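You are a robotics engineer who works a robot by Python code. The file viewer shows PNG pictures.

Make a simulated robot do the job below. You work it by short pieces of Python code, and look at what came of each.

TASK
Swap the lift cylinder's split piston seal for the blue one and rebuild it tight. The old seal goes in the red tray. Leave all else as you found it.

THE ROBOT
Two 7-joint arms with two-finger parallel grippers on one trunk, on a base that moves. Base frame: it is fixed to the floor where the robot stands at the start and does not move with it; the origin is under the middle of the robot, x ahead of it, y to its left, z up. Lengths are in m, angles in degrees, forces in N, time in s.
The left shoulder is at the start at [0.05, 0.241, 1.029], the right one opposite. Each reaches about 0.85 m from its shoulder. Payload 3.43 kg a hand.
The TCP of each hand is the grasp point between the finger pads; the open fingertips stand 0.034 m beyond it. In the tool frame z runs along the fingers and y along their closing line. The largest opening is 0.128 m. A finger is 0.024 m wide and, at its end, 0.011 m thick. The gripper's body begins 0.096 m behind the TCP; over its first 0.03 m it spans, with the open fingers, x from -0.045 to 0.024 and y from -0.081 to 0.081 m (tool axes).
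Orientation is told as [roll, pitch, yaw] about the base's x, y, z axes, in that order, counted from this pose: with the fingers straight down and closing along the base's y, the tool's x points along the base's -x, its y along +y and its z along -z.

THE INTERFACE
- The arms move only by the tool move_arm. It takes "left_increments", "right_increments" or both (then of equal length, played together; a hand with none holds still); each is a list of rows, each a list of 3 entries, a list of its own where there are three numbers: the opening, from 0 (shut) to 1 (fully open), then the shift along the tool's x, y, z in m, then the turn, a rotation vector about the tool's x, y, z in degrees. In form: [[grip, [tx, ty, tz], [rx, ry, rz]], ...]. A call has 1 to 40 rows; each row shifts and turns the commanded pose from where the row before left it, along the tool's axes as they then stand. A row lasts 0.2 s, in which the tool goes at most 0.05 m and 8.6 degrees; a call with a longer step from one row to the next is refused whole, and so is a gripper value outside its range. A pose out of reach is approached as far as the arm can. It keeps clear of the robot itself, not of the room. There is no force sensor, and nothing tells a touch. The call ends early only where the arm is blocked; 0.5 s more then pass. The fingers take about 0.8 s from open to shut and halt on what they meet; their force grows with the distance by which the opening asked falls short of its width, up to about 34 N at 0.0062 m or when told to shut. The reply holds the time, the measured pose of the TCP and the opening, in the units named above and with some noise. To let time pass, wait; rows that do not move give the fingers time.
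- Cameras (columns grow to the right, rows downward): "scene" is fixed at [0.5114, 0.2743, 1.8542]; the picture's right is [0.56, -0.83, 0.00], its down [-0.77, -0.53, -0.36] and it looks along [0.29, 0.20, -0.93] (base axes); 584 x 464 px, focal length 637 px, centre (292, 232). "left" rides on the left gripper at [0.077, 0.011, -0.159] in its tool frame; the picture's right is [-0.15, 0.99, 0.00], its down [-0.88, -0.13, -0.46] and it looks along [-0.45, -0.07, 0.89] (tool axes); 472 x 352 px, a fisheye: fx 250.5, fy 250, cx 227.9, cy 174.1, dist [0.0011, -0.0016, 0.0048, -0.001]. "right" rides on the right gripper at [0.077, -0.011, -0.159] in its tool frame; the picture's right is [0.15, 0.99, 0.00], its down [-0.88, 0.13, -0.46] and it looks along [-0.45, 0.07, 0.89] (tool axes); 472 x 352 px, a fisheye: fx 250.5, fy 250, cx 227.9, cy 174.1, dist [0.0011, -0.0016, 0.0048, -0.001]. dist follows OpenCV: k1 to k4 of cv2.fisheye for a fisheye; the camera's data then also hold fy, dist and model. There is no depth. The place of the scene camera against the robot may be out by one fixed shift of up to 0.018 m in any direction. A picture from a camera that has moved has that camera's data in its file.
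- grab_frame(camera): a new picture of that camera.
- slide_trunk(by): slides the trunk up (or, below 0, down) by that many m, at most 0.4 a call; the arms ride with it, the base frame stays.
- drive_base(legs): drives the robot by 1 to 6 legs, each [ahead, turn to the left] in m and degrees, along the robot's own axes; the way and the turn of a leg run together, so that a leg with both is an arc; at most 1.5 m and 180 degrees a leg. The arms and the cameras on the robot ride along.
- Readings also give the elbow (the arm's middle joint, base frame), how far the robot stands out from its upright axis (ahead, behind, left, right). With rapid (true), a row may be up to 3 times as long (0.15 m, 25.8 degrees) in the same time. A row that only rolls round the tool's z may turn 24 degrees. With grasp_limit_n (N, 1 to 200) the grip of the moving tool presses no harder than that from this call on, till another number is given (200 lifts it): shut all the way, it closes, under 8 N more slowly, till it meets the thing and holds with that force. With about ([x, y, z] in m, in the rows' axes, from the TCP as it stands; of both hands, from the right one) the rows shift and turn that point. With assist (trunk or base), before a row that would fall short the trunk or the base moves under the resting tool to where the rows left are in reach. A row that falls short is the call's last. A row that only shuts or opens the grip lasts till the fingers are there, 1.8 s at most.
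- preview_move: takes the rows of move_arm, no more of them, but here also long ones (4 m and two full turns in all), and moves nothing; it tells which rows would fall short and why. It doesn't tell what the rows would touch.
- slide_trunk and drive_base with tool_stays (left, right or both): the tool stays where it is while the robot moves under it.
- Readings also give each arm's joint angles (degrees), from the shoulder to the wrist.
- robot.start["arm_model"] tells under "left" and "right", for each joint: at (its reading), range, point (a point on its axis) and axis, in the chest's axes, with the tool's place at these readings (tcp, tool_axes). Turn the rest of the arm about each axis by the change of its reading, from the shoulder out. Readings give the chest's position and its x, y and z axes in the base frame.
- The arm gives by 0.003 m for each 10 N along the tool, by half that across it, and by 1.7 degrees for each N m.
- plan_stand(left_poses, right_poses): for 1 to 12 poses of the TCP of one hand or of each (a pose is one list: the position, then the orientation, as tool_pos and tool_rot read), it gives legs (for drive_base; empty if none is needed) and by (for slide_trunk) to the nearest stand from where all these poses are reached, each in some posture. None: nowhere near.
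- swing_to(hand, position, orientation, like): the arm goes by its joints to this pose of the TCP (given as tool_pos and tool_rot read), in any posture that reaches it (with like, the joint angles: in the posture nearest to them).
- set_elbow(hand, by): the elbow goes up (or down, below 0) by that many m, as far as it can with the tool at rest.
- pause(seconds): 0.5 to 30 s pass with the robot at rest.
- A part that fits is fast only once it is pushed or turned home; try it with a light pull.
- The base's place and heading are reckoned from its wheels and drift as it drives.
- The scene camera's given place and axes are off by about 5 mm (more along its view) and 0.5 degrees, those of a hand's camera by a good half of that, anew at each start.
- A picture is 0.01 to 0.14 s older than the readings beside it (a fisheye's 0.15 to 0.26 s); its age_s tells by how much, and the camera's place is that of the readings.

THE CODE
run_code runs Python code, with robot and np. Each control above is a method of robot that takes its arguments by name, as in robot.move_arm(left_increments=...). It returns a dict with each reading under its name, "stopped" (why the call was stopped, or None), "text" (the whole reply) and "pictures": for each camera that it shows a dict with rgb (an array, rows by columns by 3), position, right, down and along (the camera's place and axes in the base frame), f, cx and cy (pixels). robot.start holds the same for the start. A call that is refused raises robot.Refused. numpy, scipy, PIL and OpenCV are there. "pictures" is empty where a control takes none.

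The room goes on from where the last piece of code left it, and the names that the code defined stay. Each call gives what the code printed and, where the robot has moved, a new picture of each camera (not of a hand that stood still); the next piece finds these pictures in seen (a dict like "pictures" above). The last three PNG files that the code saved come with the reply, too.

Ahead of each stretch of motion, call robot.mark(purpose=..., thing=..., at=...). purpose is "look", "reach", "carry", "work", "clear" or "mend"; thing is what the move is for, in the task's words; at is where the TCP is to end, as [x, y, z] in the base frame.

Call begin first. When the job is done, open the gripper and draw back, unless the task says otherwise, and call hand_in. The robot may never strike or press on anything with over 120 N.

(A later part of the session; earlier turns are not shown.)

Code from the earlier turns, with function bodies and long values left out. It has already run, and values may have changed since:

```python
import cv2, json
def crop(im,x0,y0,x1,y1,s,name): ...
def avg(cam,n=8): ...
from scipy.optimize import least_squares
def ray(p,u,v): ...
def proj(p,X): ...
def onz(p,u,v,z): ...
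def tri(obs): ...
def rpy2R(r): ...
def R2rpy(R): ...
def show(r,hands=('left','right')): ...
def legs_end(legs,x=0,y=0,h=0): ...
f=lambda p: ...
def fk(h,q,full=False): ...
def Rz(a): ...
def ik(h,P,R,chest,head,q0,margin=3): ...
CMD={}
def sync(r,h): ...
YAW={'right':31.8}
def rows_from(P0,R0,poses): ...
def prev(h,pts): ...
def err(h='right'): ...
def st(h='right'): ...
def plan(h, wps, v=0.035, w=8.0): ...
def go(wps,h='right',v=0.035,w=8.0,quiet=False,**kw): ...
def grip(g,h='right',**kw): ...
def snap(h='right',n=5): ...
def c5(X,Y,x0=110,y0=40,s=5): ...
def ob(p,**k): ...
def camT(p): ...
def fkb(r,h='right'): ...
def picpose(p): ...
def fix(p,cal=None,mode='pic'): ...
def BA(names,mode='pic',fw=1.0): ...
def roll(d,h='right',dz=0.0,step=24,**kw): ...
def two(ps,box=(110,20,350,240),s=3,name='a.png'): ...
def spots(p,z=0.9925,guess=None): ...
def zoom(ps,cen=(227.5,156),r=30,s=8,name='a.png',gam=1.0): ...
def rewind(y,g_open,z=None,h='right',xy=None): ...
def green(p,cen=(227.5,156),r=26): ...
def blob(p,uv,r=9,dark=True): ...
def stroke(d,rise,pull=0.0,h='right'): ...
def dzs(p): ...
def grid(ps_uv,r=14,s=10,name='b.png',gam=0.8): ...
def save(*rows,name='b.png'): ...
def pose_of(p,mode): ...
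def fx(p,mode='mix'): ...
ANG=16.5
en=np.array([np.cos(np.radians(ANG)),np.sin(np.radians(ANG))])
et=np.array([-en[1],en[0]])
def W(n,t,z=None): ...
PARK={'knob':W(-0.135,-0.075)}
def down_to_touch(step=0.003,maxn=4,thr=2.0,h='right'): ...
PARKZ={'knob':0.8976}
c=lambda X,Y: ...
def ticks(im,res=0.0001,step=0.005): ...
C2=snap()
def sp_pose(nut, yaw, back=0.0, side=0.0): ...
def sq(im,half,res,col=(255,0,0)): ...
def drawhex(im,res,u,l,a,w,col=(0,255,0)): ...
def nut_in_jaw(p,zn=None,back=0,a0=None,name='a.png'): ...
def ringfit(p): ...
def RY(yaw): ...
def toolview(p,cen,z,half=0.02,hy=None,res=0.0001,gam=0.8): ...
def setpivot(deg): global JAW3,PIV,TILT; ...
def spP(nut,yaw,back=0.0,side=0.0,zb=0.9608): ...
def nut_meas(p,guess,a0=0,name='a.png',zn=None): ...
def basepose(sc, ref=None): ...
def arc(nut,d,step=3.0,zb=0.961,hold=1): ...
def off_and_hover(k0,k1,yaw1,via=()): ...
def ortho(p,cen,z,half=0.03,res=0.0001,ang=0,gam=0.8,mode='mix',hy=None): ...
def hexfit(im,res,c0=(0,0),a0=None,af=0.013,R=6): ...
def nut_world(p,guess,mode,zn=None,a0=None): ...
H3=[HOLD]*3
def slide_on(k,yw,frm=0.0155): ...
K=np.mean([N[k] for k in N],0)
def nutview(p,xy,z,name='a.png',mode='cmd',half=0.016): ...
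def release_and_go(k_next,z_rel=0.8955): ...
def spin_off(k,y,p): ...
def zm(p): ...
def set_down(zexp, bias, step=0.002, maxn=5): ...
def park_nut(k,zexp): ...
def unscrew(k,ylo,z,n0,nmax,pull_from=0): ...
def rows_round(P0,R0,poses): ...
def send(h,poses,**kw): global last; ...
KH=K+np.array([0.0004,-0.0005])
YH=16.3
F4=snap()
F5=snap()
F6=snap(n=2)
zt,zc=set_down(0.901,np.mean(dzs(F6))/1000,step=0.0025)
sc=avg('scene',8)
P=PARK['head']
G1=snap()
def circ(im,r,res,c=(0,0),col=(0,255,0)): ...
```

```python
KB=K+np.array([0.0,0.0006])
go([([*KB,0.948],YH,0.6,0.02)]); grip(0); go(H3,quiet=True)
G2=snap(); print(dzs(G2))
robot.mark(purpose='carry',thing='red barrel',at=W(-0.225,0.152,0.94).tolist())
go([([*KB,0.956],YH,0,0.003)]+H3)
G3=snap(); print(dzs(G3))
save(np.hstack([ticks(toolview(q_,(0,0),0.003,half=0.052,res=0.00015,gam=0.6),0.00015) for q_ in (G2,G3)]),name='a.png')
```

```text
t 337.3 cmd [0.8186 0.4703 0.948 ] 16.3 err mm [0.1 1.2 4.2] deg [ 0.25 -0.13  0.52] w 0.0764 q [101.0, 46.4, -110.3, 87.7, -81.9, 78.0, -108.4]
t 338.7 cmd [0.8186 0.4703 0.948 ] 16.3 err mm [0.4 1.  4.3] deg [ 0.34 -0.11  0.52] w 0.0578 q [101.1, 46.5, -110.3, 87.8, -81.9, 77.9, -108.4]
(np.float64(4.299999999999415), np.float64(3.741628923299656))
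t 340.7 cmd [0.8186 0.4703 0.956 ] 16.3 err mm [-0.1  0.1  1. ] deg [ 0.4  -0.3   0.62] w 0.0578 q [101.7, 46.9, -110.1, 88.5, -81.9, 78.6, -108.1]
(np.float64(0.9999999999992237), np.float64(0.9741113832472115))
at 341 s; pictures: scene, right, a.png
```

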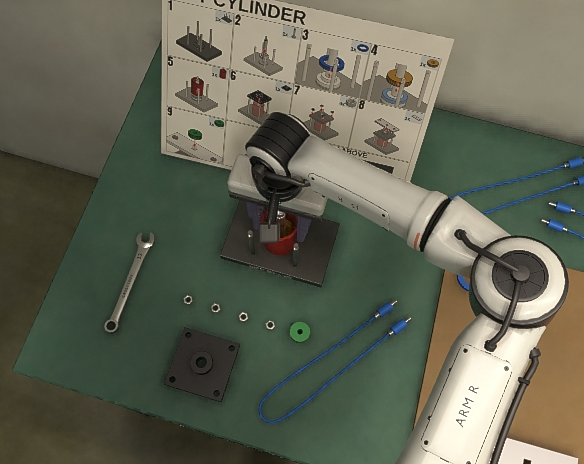

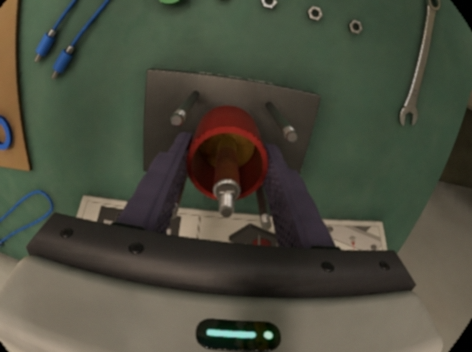

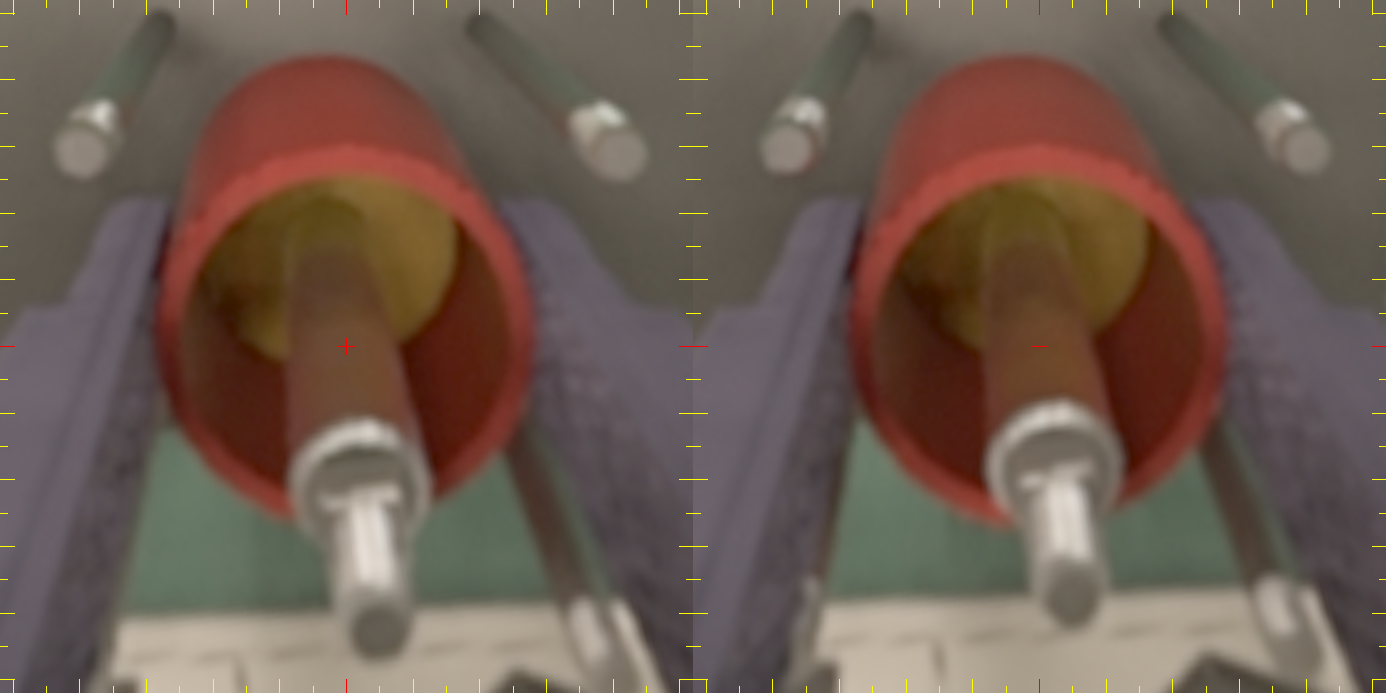

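```python
go([([*KB,0.995],YH,0,0.007)]+H3)
G4=snap(); print(dzs(G4))
assert np.mean(dzs(G4))>-3
go([([*KB,1.10],YH,0,0.022)]+H3)
G5=snap(); print(dzs(G5))
save(np.hstack([ticks(toolview(q_,(0.01,0),0.003,half=0.052,hy=0.065,res=0.00015,gam=0.6),0.00015) for q_ in (G4,G5)]),name='a.png')
```

```text
t 342.6 cmd [0.8186 0.4703 0.995 ] 16.3 err mm [-2.  -0.2  1.5] deg [ 0.25 -0.13  0.62] w 0.0578 q [106.1, 46.8, -109.6, 88.5, -79.0, 82.5, -108.5]
(np.float64(1.4999999999996128), np.float64(2.0009400163357727))
t 344.3 cmd [0.8186 0.4703 1.1   ] 16.3 err mm [-1.9  0.9  0.6] deg [ 0.15 -0.16  0.62] w 0.0578 q [115.7, 44.6, -106.0, 83.4, -72.5, 94.5, -110.6]
(np.float64(0.5999999999999339), np.float64(0.9391194201906483))
at 344 s; pictures: scene, right, a.png
```

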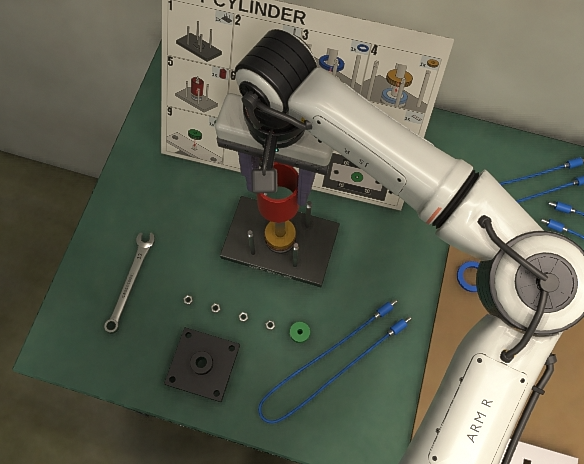

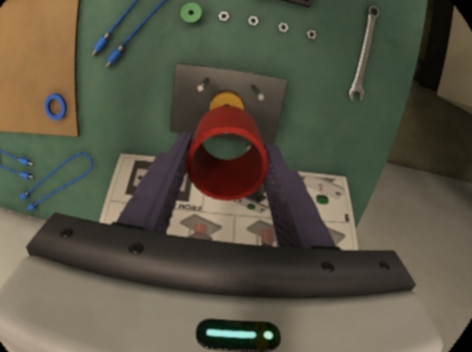

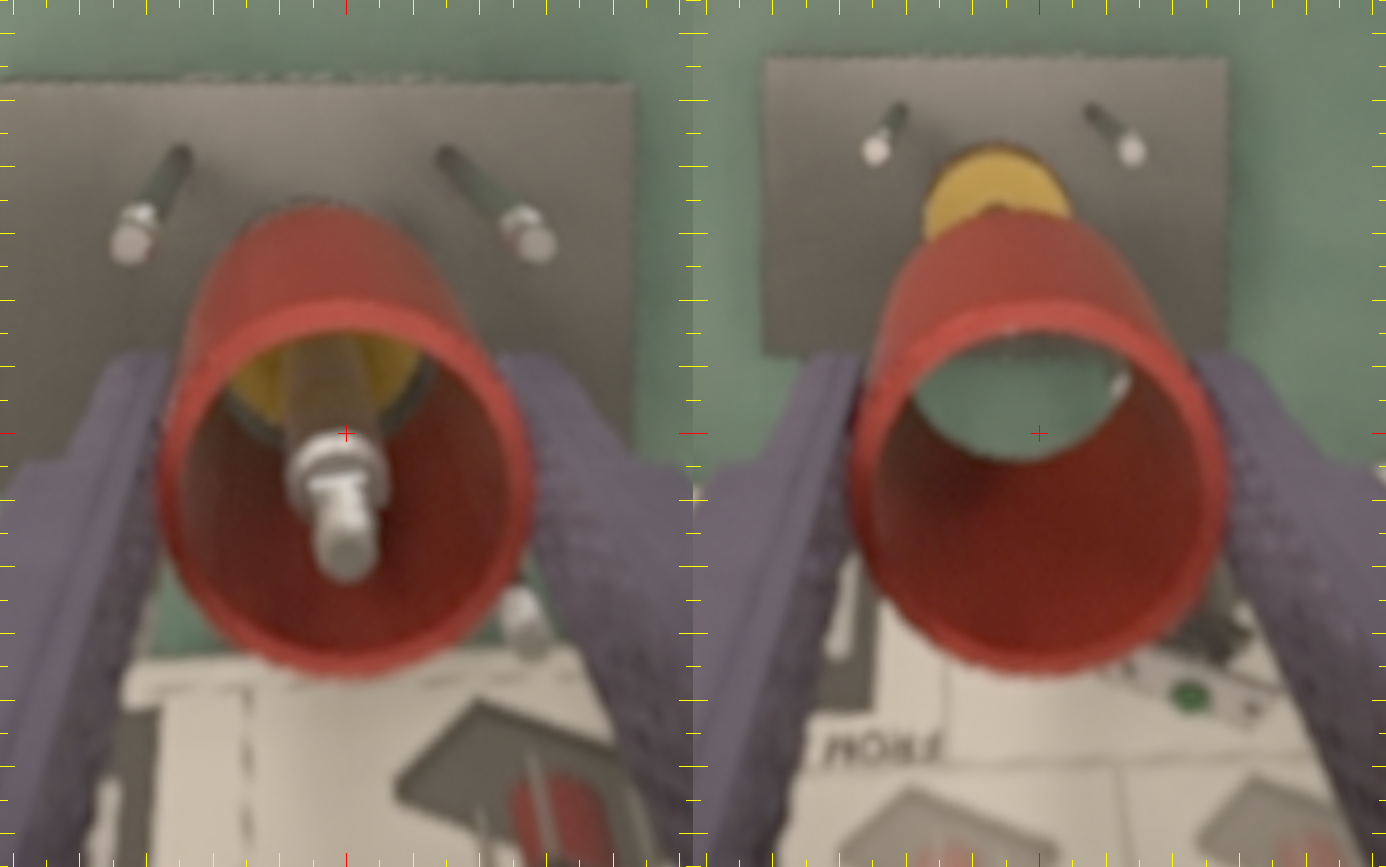

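```python
PARK['barrel']=W(-0.225,0.152)
go([(W(-0.10,0.05,1.10),YH,0),(W(-0.19,0.125,1.05),YH,0),([*PARK['barrel'],0.98],YH,0),([*PARK['barrel'],0.948],YH,0,0.016)])
G6=snap(n=2); zt,zc=set_down(0.9405,np.mean(dzs(G6))/1000,step=0.0025); print(zt,zc)
sc=avg('scene',8); crop(sc['rgb'],225,170,335,280,9,'a.png')
```

```text
t 347.3 cmd [0.5596 0.5515 0.948 ] 16.3 err mm [-3.2 -1.4  2.5] deg [ 0.25 -0.13  0.62] w 0.0578 q [103.8, 16.9, -110.0, 102.8, -80.4, 71.8, -65.4]
cmd 0.9386 meas 0.9401
cmd 0.9361 meas 0.9379
cmd 0.9336 meas 0.9356
cmd 0.9311 meas 0.9336
cmd 0.9286 meas 0.9335
0.9334795904797106 0.9300628270857646
at 350 s; pictures: scene, right, a.png
```

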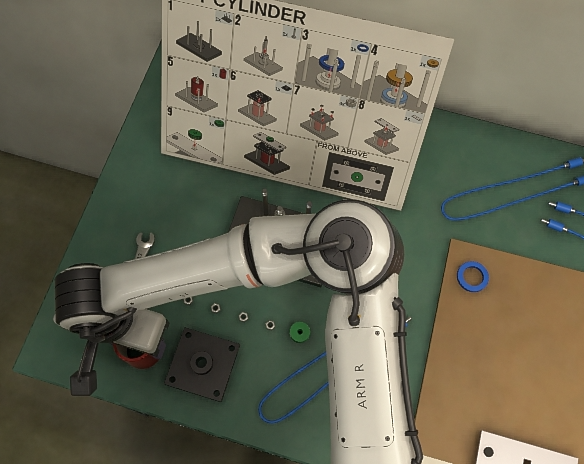

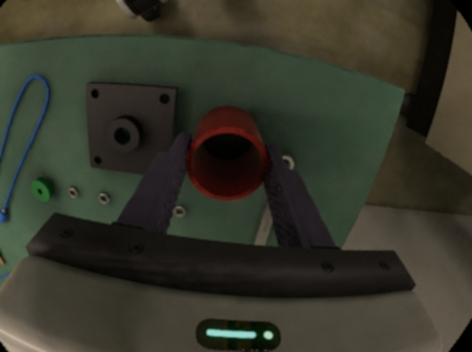

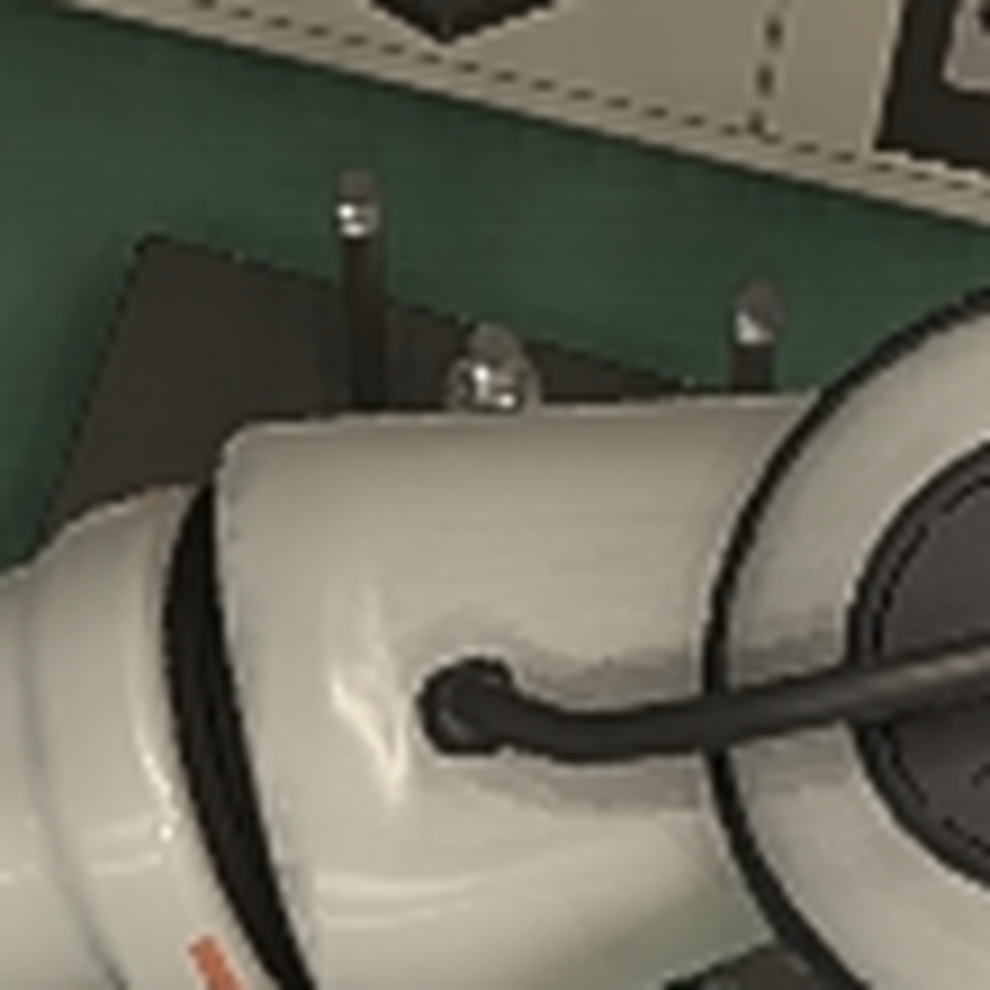

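```python
PARKZ['barrel']=0.9335
P=PARK['barrel']
robot.mark(purpose='clear',thing='red barrel',at=[*P,0.985])
go([([*P,0.9315],None,0)],quiet=True); send('right',[(CMD['right'][0],CMD['right'][1],0.6)])
robot.mark(purpose='reach',thing='brass piston ring',at=[*K,0.93])
go([([*P,0.98],None,0.6,0.025),(W(-0.19,0.11,1.0),None,0.6),(W(-0.11,0.02,1.01),None,0.6)]+H3)
G7=snap(n=8); print(dzs(G7))
uv=proj(fx(G7),[*K,0.91])[0]; print(uv)
zoom([G7],cen=(uv[0],uv[1]),r=55,s=9,gam=0.7)
sc=avg('scene',8); crop(sc['rgb'],245,190,315,270,12,'b.png')
```

```text
t 353.6 cmd [0.7074 0.4576 1.01  ] 16.3 err mm [-1.3 -3.5  3. ] deg [ 0.28 -0.23  0.12] w 0.0767 q [112.5, 46.8, -110.6, 110.2, -77.1, 81.3, -87.5]
(np.float64(2.9999999999998916), np.float64(2.4032102359703433))
[200.1633 211.4221]
at 354 s; pictures: scene, right, a.png, b.png
```

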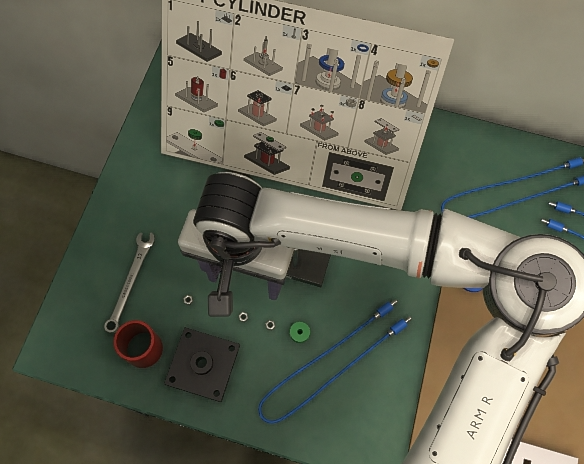

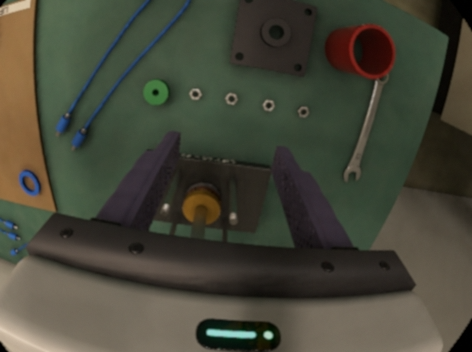

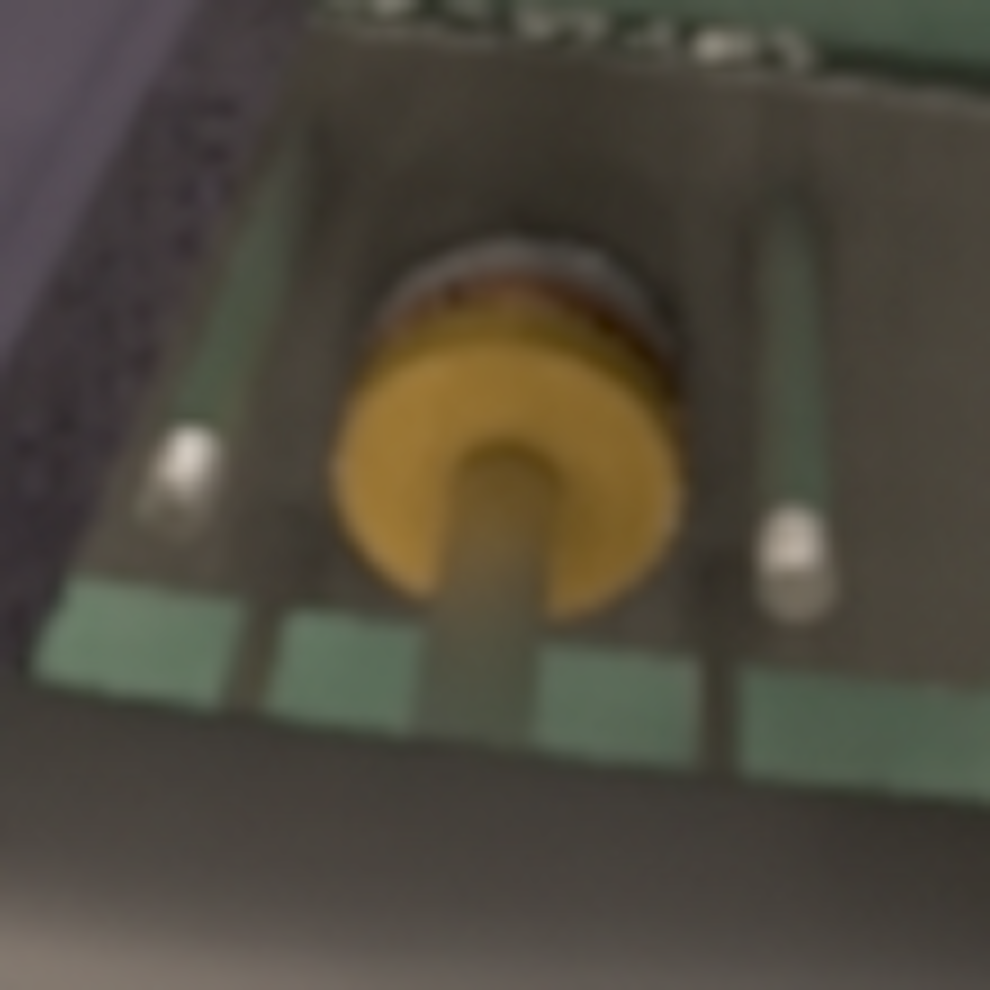

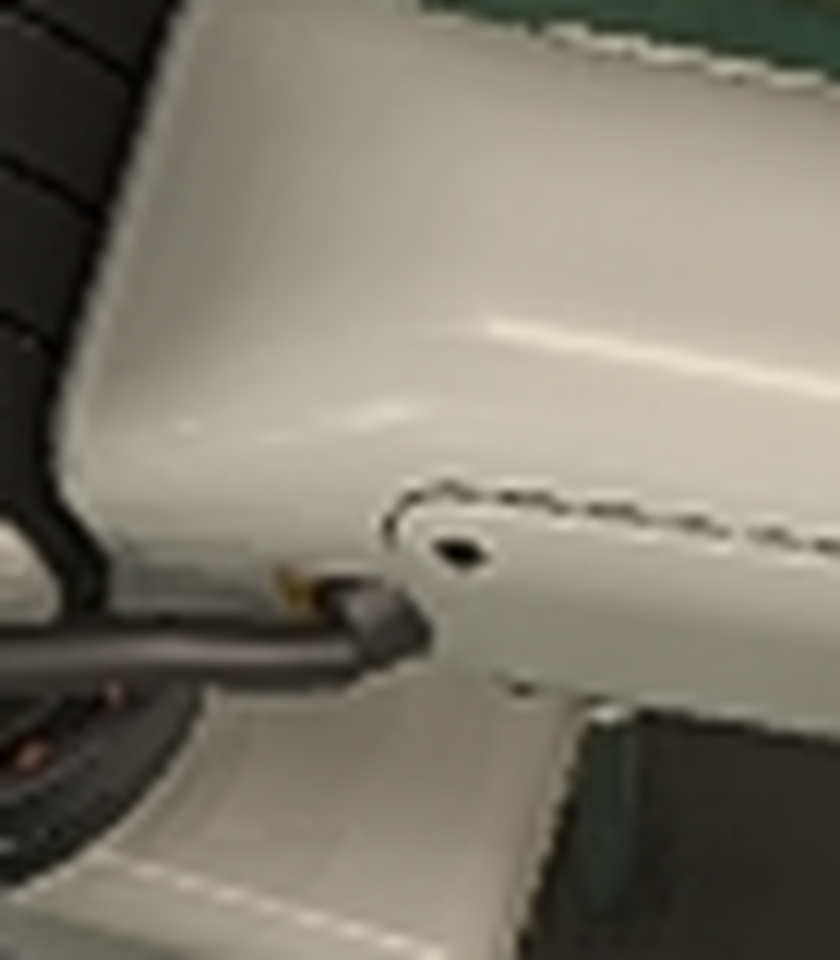

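```python
def overlay(p,items,cen,r=30,s=16,gam=0.7,mode='meas'):
    q=fx(p,mode); uv=proj(q,cen)[0]; x0=int(uv[0]-r); y0=int(uv[1]-r)
    a=p['rgb'][y0:y0+2*r,x0:x0+2*r].astype(np.float32)/255
    a=(np.clip(cv2.resize(a,None,fx=s,fy=s,interpolation=cv2.INTER_CUBIC),0,1)**gam*255).astype(np.uint8).copy()
    th=np.radians(np.arange(0,360,10))
    for (c,z,rad,col) in items:
        for u,v in proj(q,np.c_[c[0]+rad*np.cos(th),c[1]+rad*np.sin(th),np.full(len(th),z)]): cv2.circle(a,(int((u-x0)*s),int((v-y0)*s)),2,col,-1)
    return a
# fit the brass ring's top rim in the slanted view
pts=np.array([(335,462),(372,385),(440,350),(510,338),(580,352),(650,402),(683,490),(655,562),(590,610),(415,592),(365,545)])
x0=int(200.1633-55);y0=int(211.4221-55); q=fx(G7,'meas')
rays=[(x0+X/9,y0+Y/9) for X,Y in pts]
for z in (0.900,0.905,0.91,0.915):
    Pp=np.array([onz(q,u,v,z)[:2] for u,v in rays]); s=least_squares(lambda x:np.linalg.norm(Pp-x[:2],axis=1)-x[2],[*K,0.024]); d=s.x[:2]-K; print(z,'n',round(d@en*1000,1),'t',round(d@et*1000,1),'r',round(s.x[2]*1000,2))
for nm,(X,Y) in dict(ringtop=(512,338),ringbot=(518,292),sealbot=(519,272),pistbot=(522,238)).items():
    o,d=ray(q,x0+X/9,y0+Y/9); s=((K-o[:2])@en-0.024)/(d[:2]@en); print(nm,(o+s*d)[2])
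```

```text
0.9 n 4.6 t 0.3 r 25.22
0.905 n 1.0 t 0.4 r 24.75
0.91 n -2.6 t 0.5 r 24.27
0.915 n -6.2 t 0.6 r 23.8
ringtop 0.9054458720312626
ringbot 0.8931221501037963
sealbot 0.8875537824715725
pistbot 0.8776417057427737
at 354 s; pictures: none, as the robot has not moved
```

```python
def sideview(p,x=0.012,res=0.0002):
    q=dict(p); q['cmd']=[np.zeros(3),np.eye(3)]; q=fx(q,'cmd')
    ys=np.arange(-0.09,0.09,res); zs=np.arange(-0.10,0.045,res); Y,Z=np.meshgrid(ys,zs)
    uv=proj(q,np.c_[np.full(Y.size,x),Y.ravel(),Z.ravel()]).reshape(*Y.shape,2).astype(np.float32)-0.5
    im=(np.clip(cv2.remap(p['rgb'].astype(np.float32)/255,uv[...,0],uv[...,1],cv2.INTER_CUBIC),0,1)**0.6*255).astype(np.uint8).copy()
    for z in np.arange(-0.09,0.041,0.01): cv2.line(im,(0,int((z+0.10)/res)),(15,int((z+0.10)/res)),(255,255,0),1); cv2.putText(im,str(int(round(z*1000))),(18,int((z+0.10)/res)+4),cv2.FONT_HERSHEY_SIMPLEX,0.4,(255,255,0),1)
    for y in np.arange(-0.08,0.081,0.01):
        for z in np.arange(-0.09,0.041,0.01): cv2.circle(im,(int((y+0.09)/res),int((z+0.10)/res)),1,(255,0,0),-1)
    return im
print(C2['w']); save(sideview(C2),name='a.png')
```

```text
0.0329
at 354 s; pictures: a.png
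```

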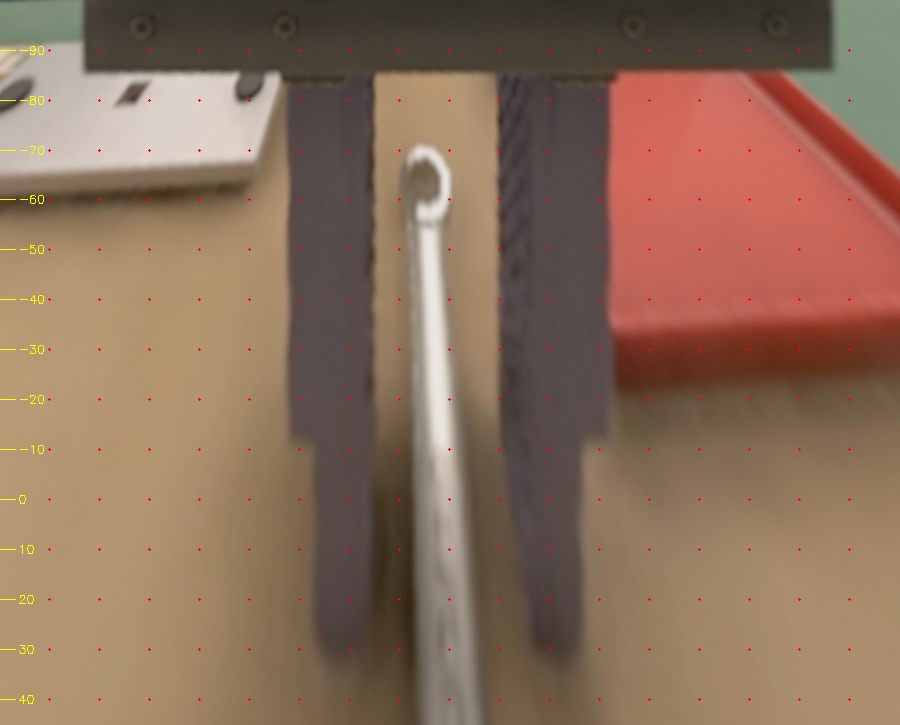

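```python
go([(W(-0.07,0.01,1.045),None,0.56),([*KB,1.045],None,0.52),([*KB,0.96],None,0.5,0.03),([*KB,0.945],None,0.5,0.008)]+H3)
G8=snap(); print(dzs(G8))
save(np.hstack([ticks(circ(ortho(G8,K,0.906,half=0.05,res=0.00015,ang=ANG,gam=0.55,mode=m),0.0246,0.00015),0.00015) for m in ('cmd','meas')]),name='a.png')
```

```text
t 356.2 cmd [0.8186 0.4703 0.945 ] 16.3 err mm [0.3 0.6 2. ] deg [ 0.22 -0.04  0.22] w 0.0647 q [101.4, 46.2, -112.3, 87.7, -81.4, 76.2, -108.3]
(np.float64(1.9999999999996687), np.float64(2.032707052466054))
at 356 s; pictures: scene, right, a.png
```

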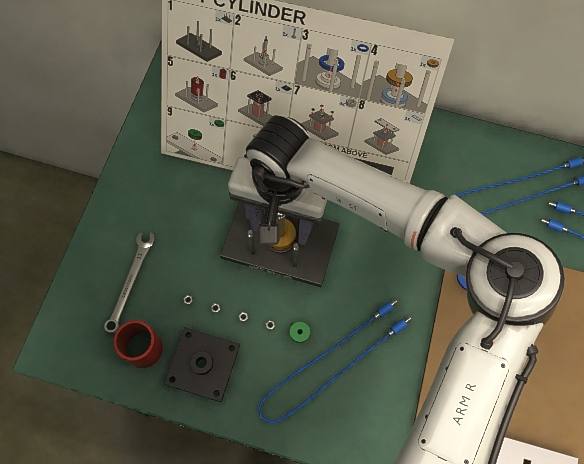

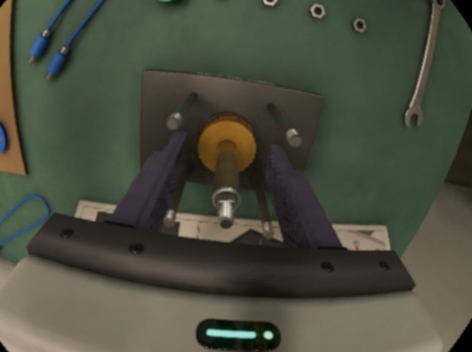

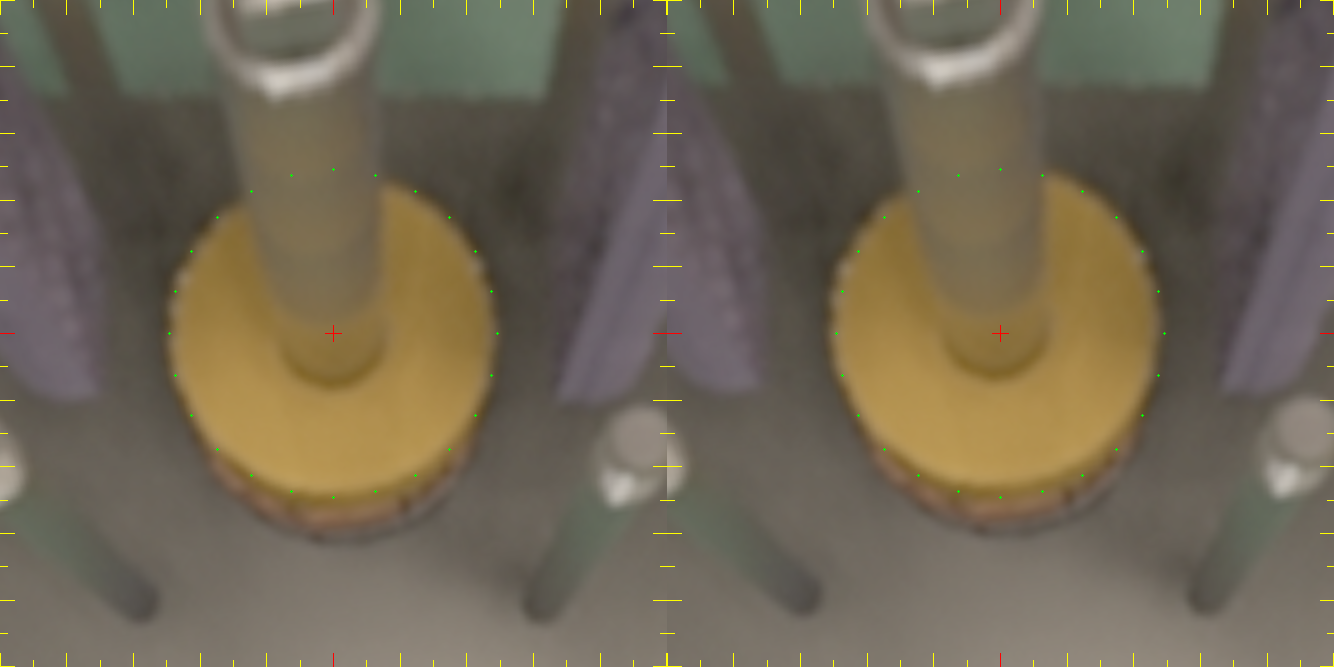

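```python
go([([*KB,0.930],None,0.48,0.008)],quiet=True); grip(0); go(H3,quiet=True)
G9=snap(); print(dzs(G9))
robot.mark(purpose='work',thing='brass piston ring',at=[*KB,0.934])
go([([*KB,0.934],None,0,0.002)]+H3)
G10=snap(); print(dzs(G10))
save(np.hstack([ticks(toolview(q_,(-0.01,0),0.025,half=0.05,hy=0.065,res=0.00015,gam=0.6),0.00015) for q_ in (G9,G10)]),name='a.png')
```

```text
t 358.3 cmd [0.8186 0.4703 0.93  ] 16.3 err mm [-0.2  0.5  1.9] deg [ 0.12 -0.07  0.22] w 0.0477 q [99.8, 46.0, -112.7, 87.6, -82.4, 74.7, -108.0]
(np.float64(1.8999999999995687), np.float64(1.513716225993278))
t 360.3 cmd [0.8186 0.4703 0.934 ] 16.3 err mm [0.4 1.1 1.1] deg [ 0.12 -0.07  0.22] w 0.0477 q [100.1, 46.0, -112.5, 87.6, -82.2, 75.1, -108.0]
(np.float64(1.0999999999997678), np.float64(1.4287514751591956))
at 360 s; pictures: scene, right, a.png
```

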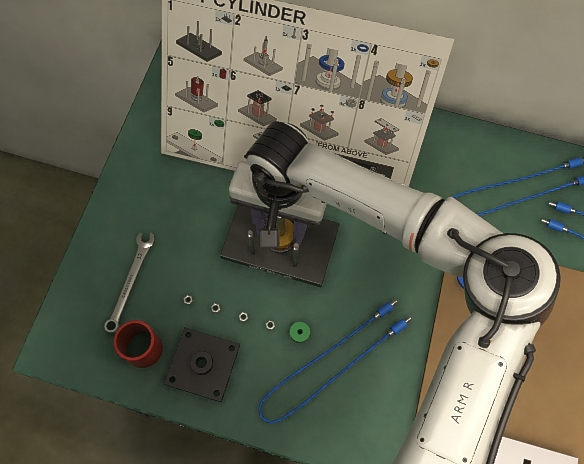

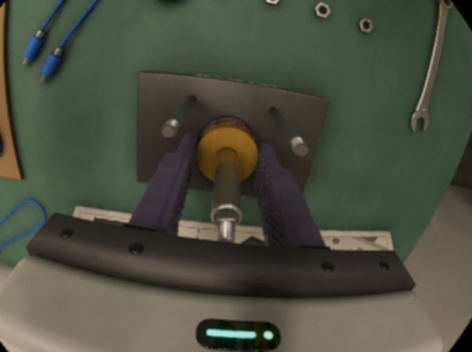

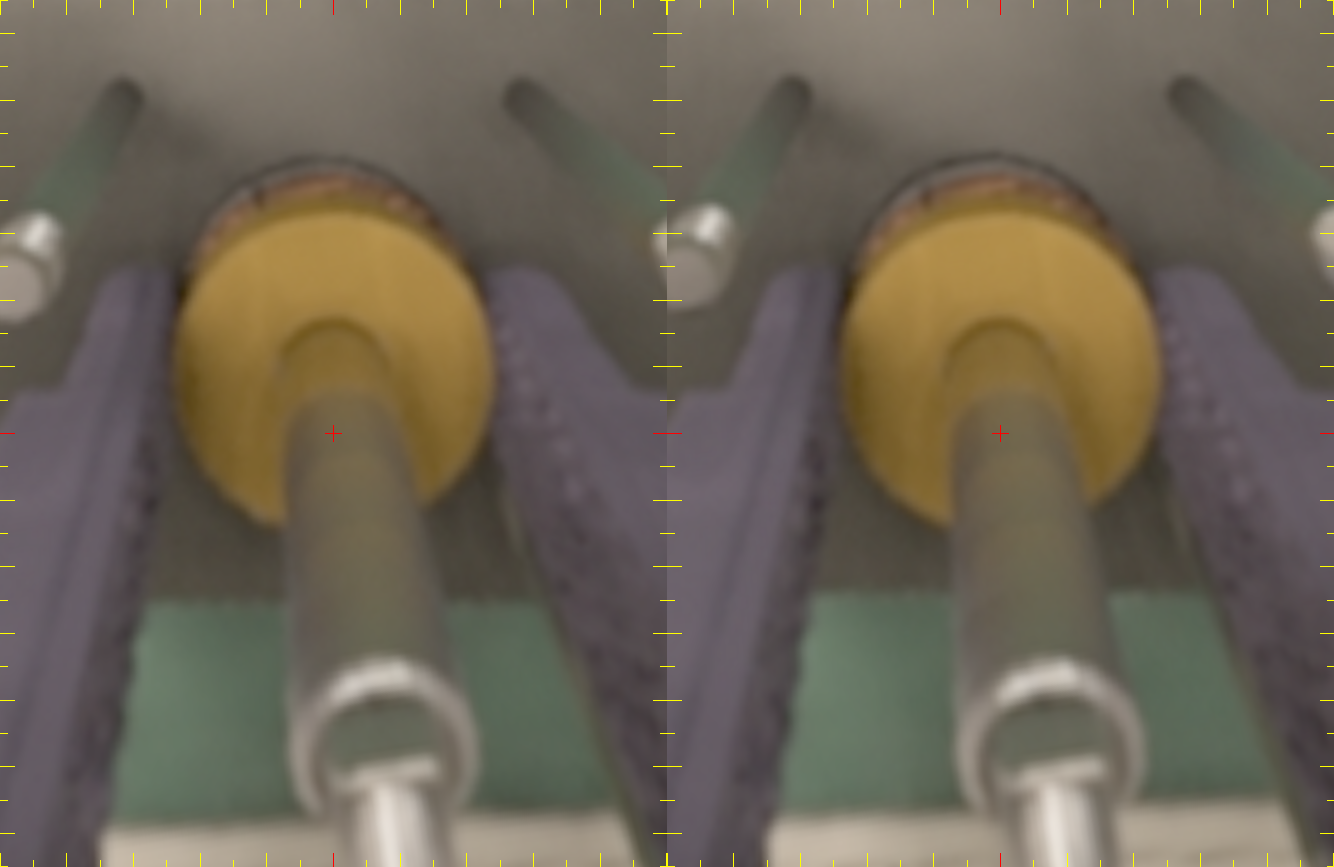

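```python
go([([*KB,0.9295],None,0,0.002)],quiet=True)
roll(24,step=6); go(H3,quiet=True)
G11=snap(); print(dzs(G11))
def rodview(p,z=0.992,half=0.016,mode='meas'): return ticks(ortho(p,K,z,half=half,res=0.00007,ang=ANG,gam=0.7,mode=mode),0.00007)
save(np.hstack([rodview(q_) for q_ in (G8,G9,G11)]),np.hstack([ticks(ortho(q_,K,0.89,half=0.045,res=0.0002,ang=ANG,gam=0.6,mode='meas'),0.0002) for q_ in (G8,G9,G11)]),name='a.png')
```

```text
t 362.3 cmd [0.8186 0.4703 0.9295] 40.3 err mm [-0.2 -0.6  2.7] deg [ 0.21 -0.09  0.12] w 0.0477 q [100.0, 46.0, -112.8, 87.7, -82.3, 74.6, -131.7]
(np.float64(2.6999999999995916), np.float64(2.3442044190051803))
at 363 s; pictures: scene, right, a.png
```

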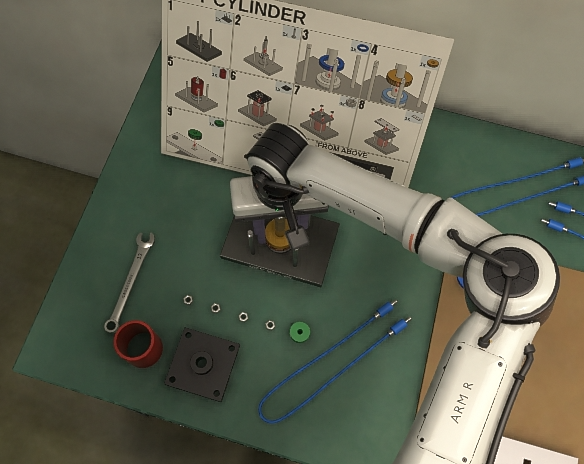

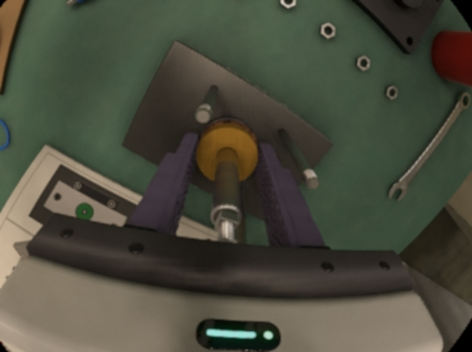

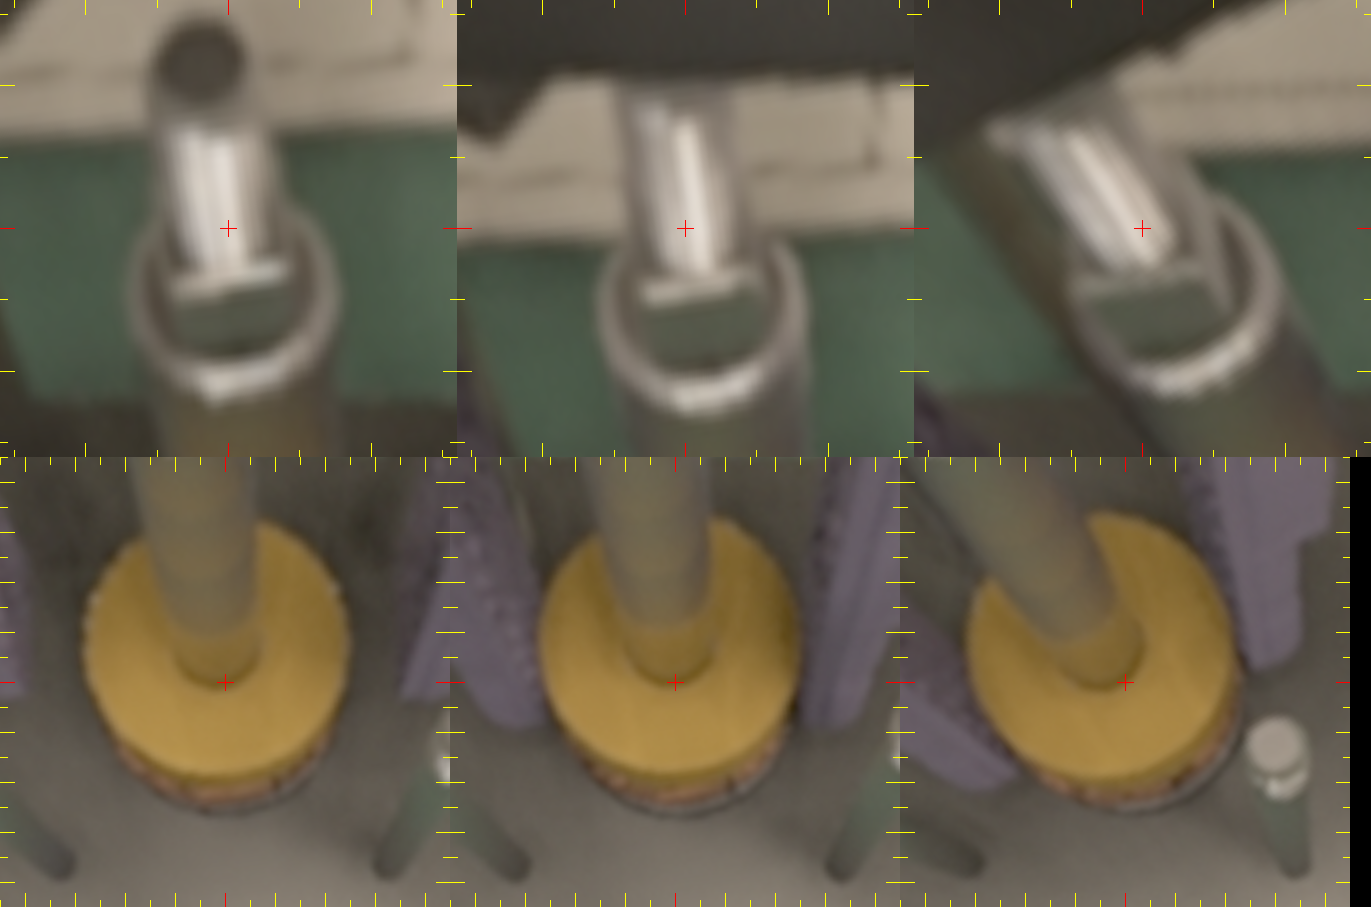

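```python
def hop_rewind(y,z,xy,g_open=0.44,lift=0.031,close=True):
    h='right'; P0=CMD[h][0].copy(); y0=YAW[h]; sg=np.sign(y-y0); top=np.r_[xy,z+lift]
    poses=[(P0,RY(y0),g_open),((P0+top)/2,RY(y0+3*sg),g_open),(top,RY(y0+9*sg),g_open)]
    ya=y0+9*sg; yb=y-3*sg; n=int(np.ceil(abs(yb-ya)/23.5))
    poses+=[(top,RY(ya+(yb-ya)*k/n),g_open) for k in range(1,n+1)]
    poses+=[(top-[0,0,lift*0.25],RY(y),g_open),(top-[0,0,lift*0.65],RY(y),g_open),(np.r_[xy,z],RY(y),g_open)]
    if close: poses+=[(np.r_[xy,z],RY(y),g_open),(np.r_[xy,z],RY(y),0.0)]
    YAW[h]=y; r=send(h,poses); st(h); return r
def shoulder(p):
    # row of the rod's bright shoulder rim in the hand picture
    a=p['rgb'][190:232,222:232].astype(np.float32).mean((1,2)); a=cv2.resize(a[:,None],None,fx=1,fy=10,interpolation=cv2.INTER_CUBIC)[:,0]; return 190+np.argmax(a[:220])/10
ring_turn=24
print(robot.preview_move(right_increments=rows_from(CMD['right'][0],CMD['right'][1],[(CMD['right'][0],RY(y_),0.44) for y_ in (-100,-200,-254)]))['text'])
hop_rewind(-254,0.9298,KB)
G12=snap()
roll(60,step=12); print(err())
roll(226,step=23,dz=0.001); go(H3,quiet=True); ring_turn+=286
G13=snap(); print(dzs(G13))
save(np.hstack([ticks(toolview(q_,(-0.01,0),0.025,half=0.035,hy=0.065,res=0.00015,gam=0.6),0.00015) for q_ in (G9,G12,G13)]),name='a.png')
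```

```text
every row is in reach
t 368.6 cmd [0.8186 0.4703 0.9298] -254 err mm [-0.3  0.1  1.9] deg [-0.08 -0.44  0.22] w 0.0473 q [109.2, 42.0, -127.1, 87.8, -74.1, 67.3, 161.1]
t 370.0 cmd [0.8186 0.4703 0.9298] -194 err mm [-1.5  0.   1.8] deg [ 0.17 -0.15  0.02] w 0.0469 q [106.0, 43.8, -122.2, 87.9, -77.0, 69.6, 101.6]
(array([-1.5,  0. ,  1.8]), array([ 0.17, -0.15,  0.02]))
t 372.3 cmd [0.8186 0.4703 0.9308] 32 err mm [2.  0.8 2.7] deg [ 0.3  -0.29  0.22] w 0.0469 q [99.5, 46.3, -111.6, 87.9, -83.1, 75.3, -123.4]
(np.float64(2.6999999999998137), np.float64(2.3218554795793045))
at 373 s; pictures: scene, right, a.png
```

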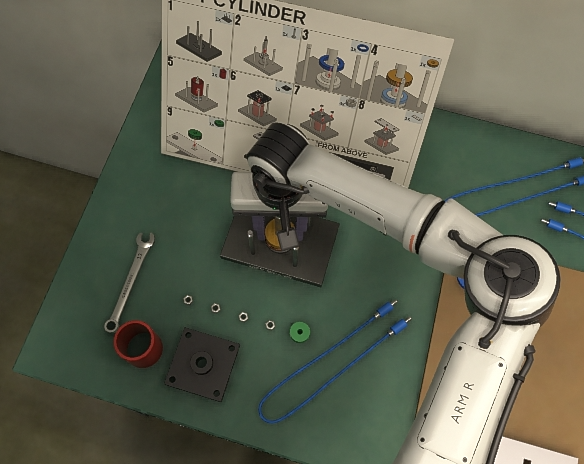

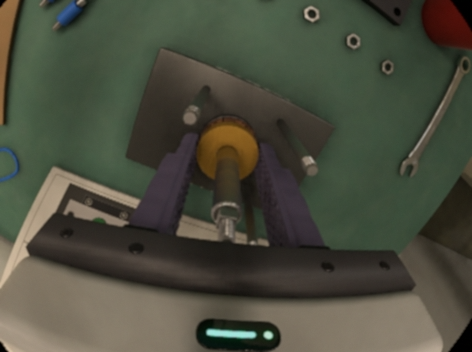

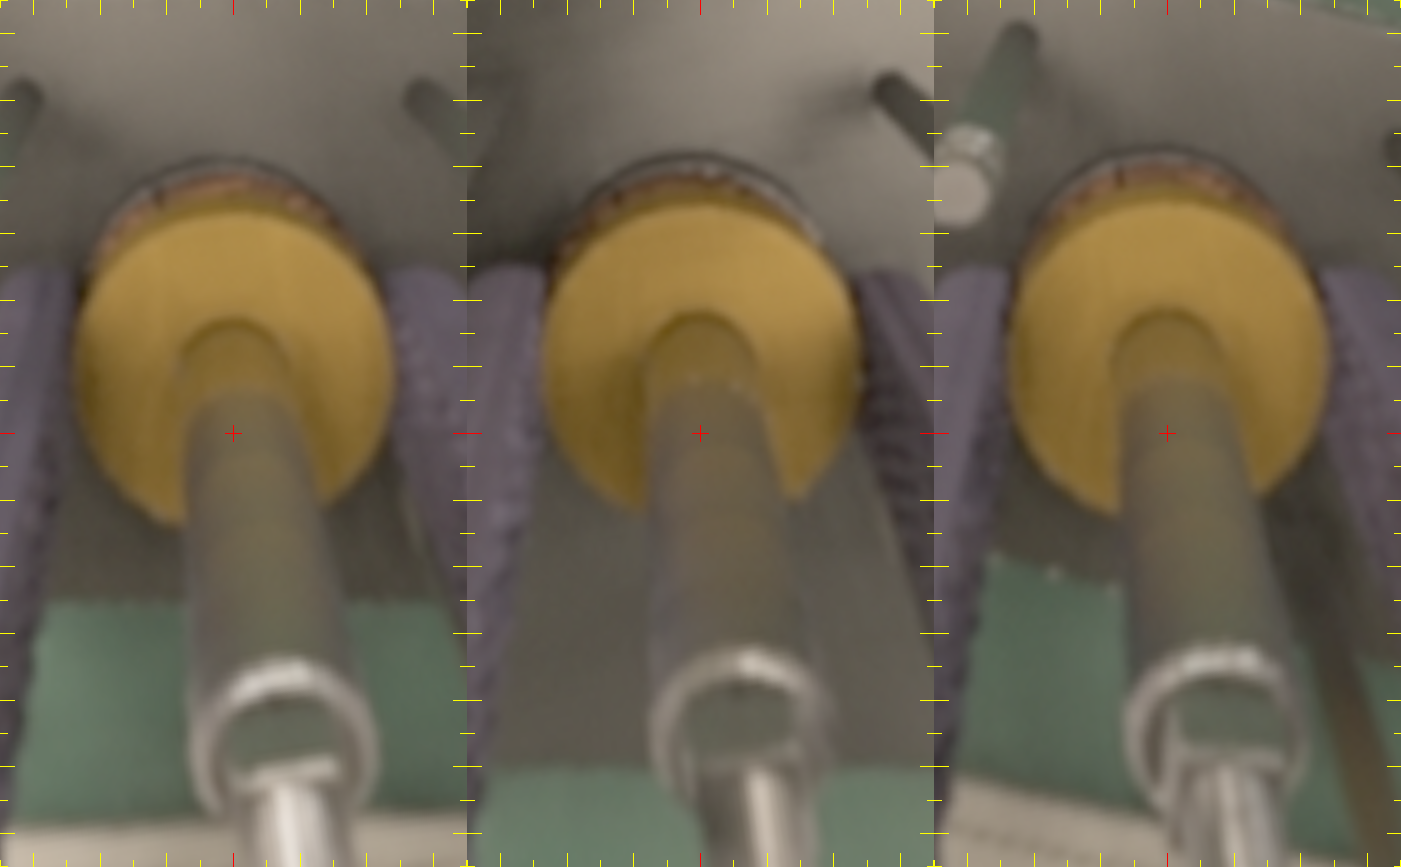

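```python
zr=0.9308
def ring_stroke(test=True):
    global zr,ring_turn
    hop_rewind(-254,zr,KB)
    roll(286,step=23,dz=0.001); zr+=0.001; ring_turn+=286; go(H3,quiet=True); a=snap()
    if not test: return a,None
    go([([*KB,zr+0.0035],None,0,0.002)]+H3,quiet=True); b=snap()
    print(ring_turn,'z',round(zm(a),4),round(zm(b),4),'shoulder',shoulder(a),shoulder(b))
    return a,b
a,b=ring_stroke()
save(np.hstack([ticks(toolview(q_,(-0.01,0),0.025,half=0.035,hy=0.065,res=0.00015,gam=0.6),0.00015) for q_ in (G13,a,b)]),name='a.png')
print(shoulder(G13))
```

```text
t 378.5 cmd [0.8186 0.4703 0.9308] -254 err mm [-1.   1.2  0.6] deg [ 0.23 -0.45  0.22] w 0.0481 q [108.0, 42.6, -125.5, 87.8, -75.3, 67.9, 161.3]
t 381.5 cmd [0.8186 0.4703 0.9318] 32 err mm [0.5 1.1 1.1] deg [ 0.13 -0.39  0.32] w 0.0481 q [98.9, 46.2, -110.7, 87.6, -83.5, 76.0, -123.5]
596 z 0.933 0.933 shoulder 204.0 203.9
204.0
at 383 s; pictures: scene, a.png
```

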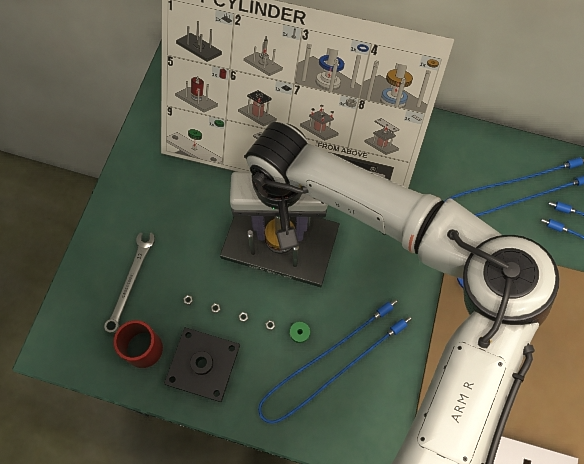

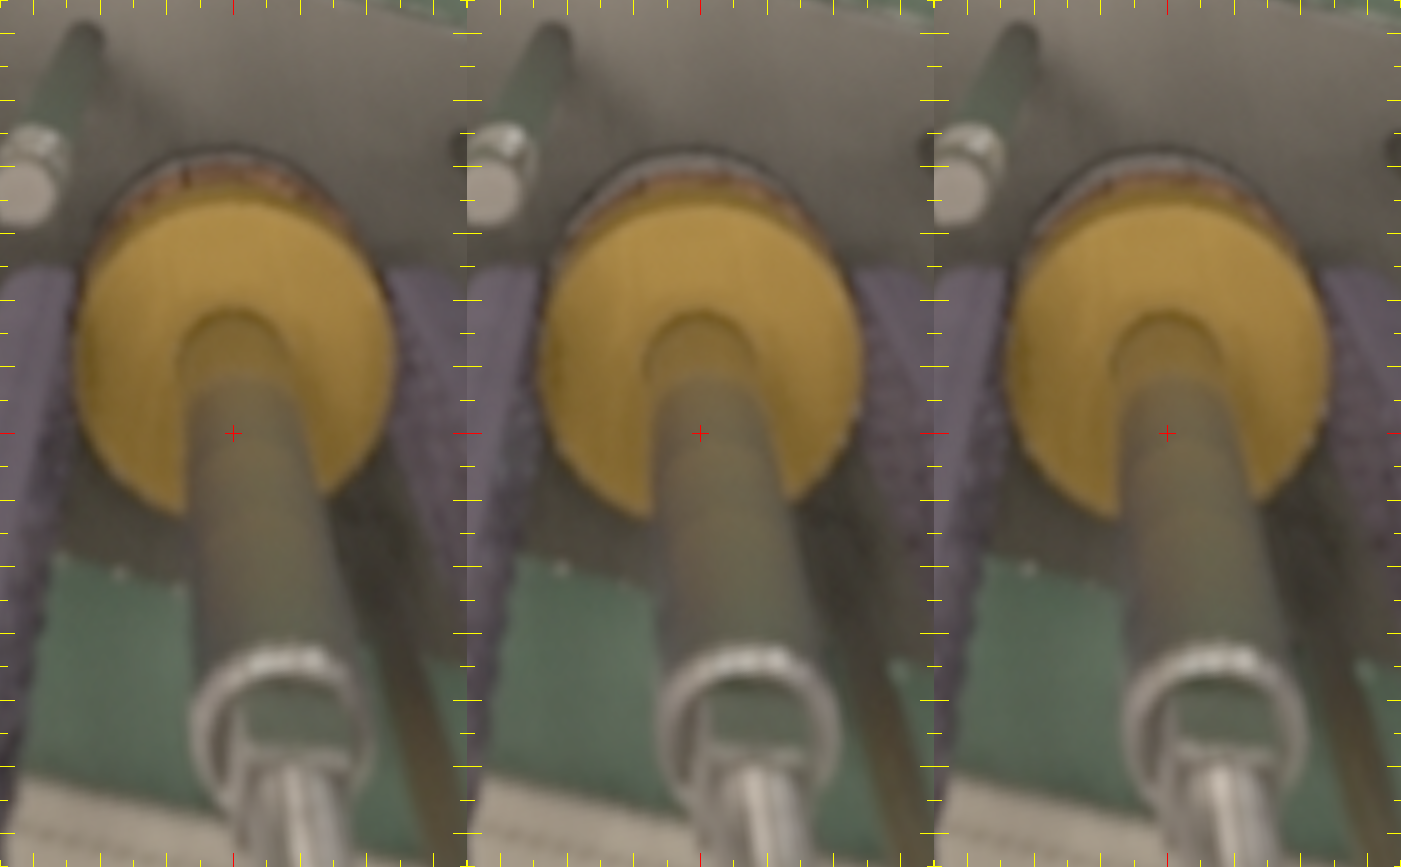

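```python
for i in range(3):
    a,b=ring_stroke()
    if shoulder(a)-shoulder(b)>1.5: break
save(np.hstack([ticks(toolview(q_,(-0.01,0),0.025,half=0.035,hy=0.065,res=0.00015,gam=0.6),0.00015) for q_ in (G13,a,b)]),name='a.png')
```

```text
t 389.3 cmd [0.8186 0.4703 0.9318] -254 err mm [-2.1  2.   1.8] deg [-0.16 -0.15  0.42] w 0.0476 q [109.1, 41.9, -127.3, 87.5, -73.8, 67.2, 160.5]
t 392.3 cmd [0.8186 0.4703 0.9328] 32 err mm [ 0.5 -0.2  1.4] deg [-0.01 -0.36  0.52] w 0.0476 q [100.6, 45.8, -113.0, 87.7, -82.1, 75.1, -123.7]
882 z 0.9342 0.937 shoulder 203.1 203.7
t 399.5 cmd [0.8186 0.4703 0.9328] -254 err mm [-1.1  0.5  2. ] deg [ 0.21 -0.36  0.32] w 0.0472 q [108.9, 42.8, -125.9, 88.3, -75.0, 68.1, 161.4]
t 402.6 cmd [0.8186 0.4703 0.9338] 32 err mm [0.  0.2 3.4] deg [ 0.13 -0.39  0.52] w 0.0472 q [99.7, 46.5, -111.2, 88.3, -83.1, 75.9, -123.6]
1168 z 0.9372 0.9396 shoulder 202.8 199.8
at 404 s; pictures: scene, right, a.png
```

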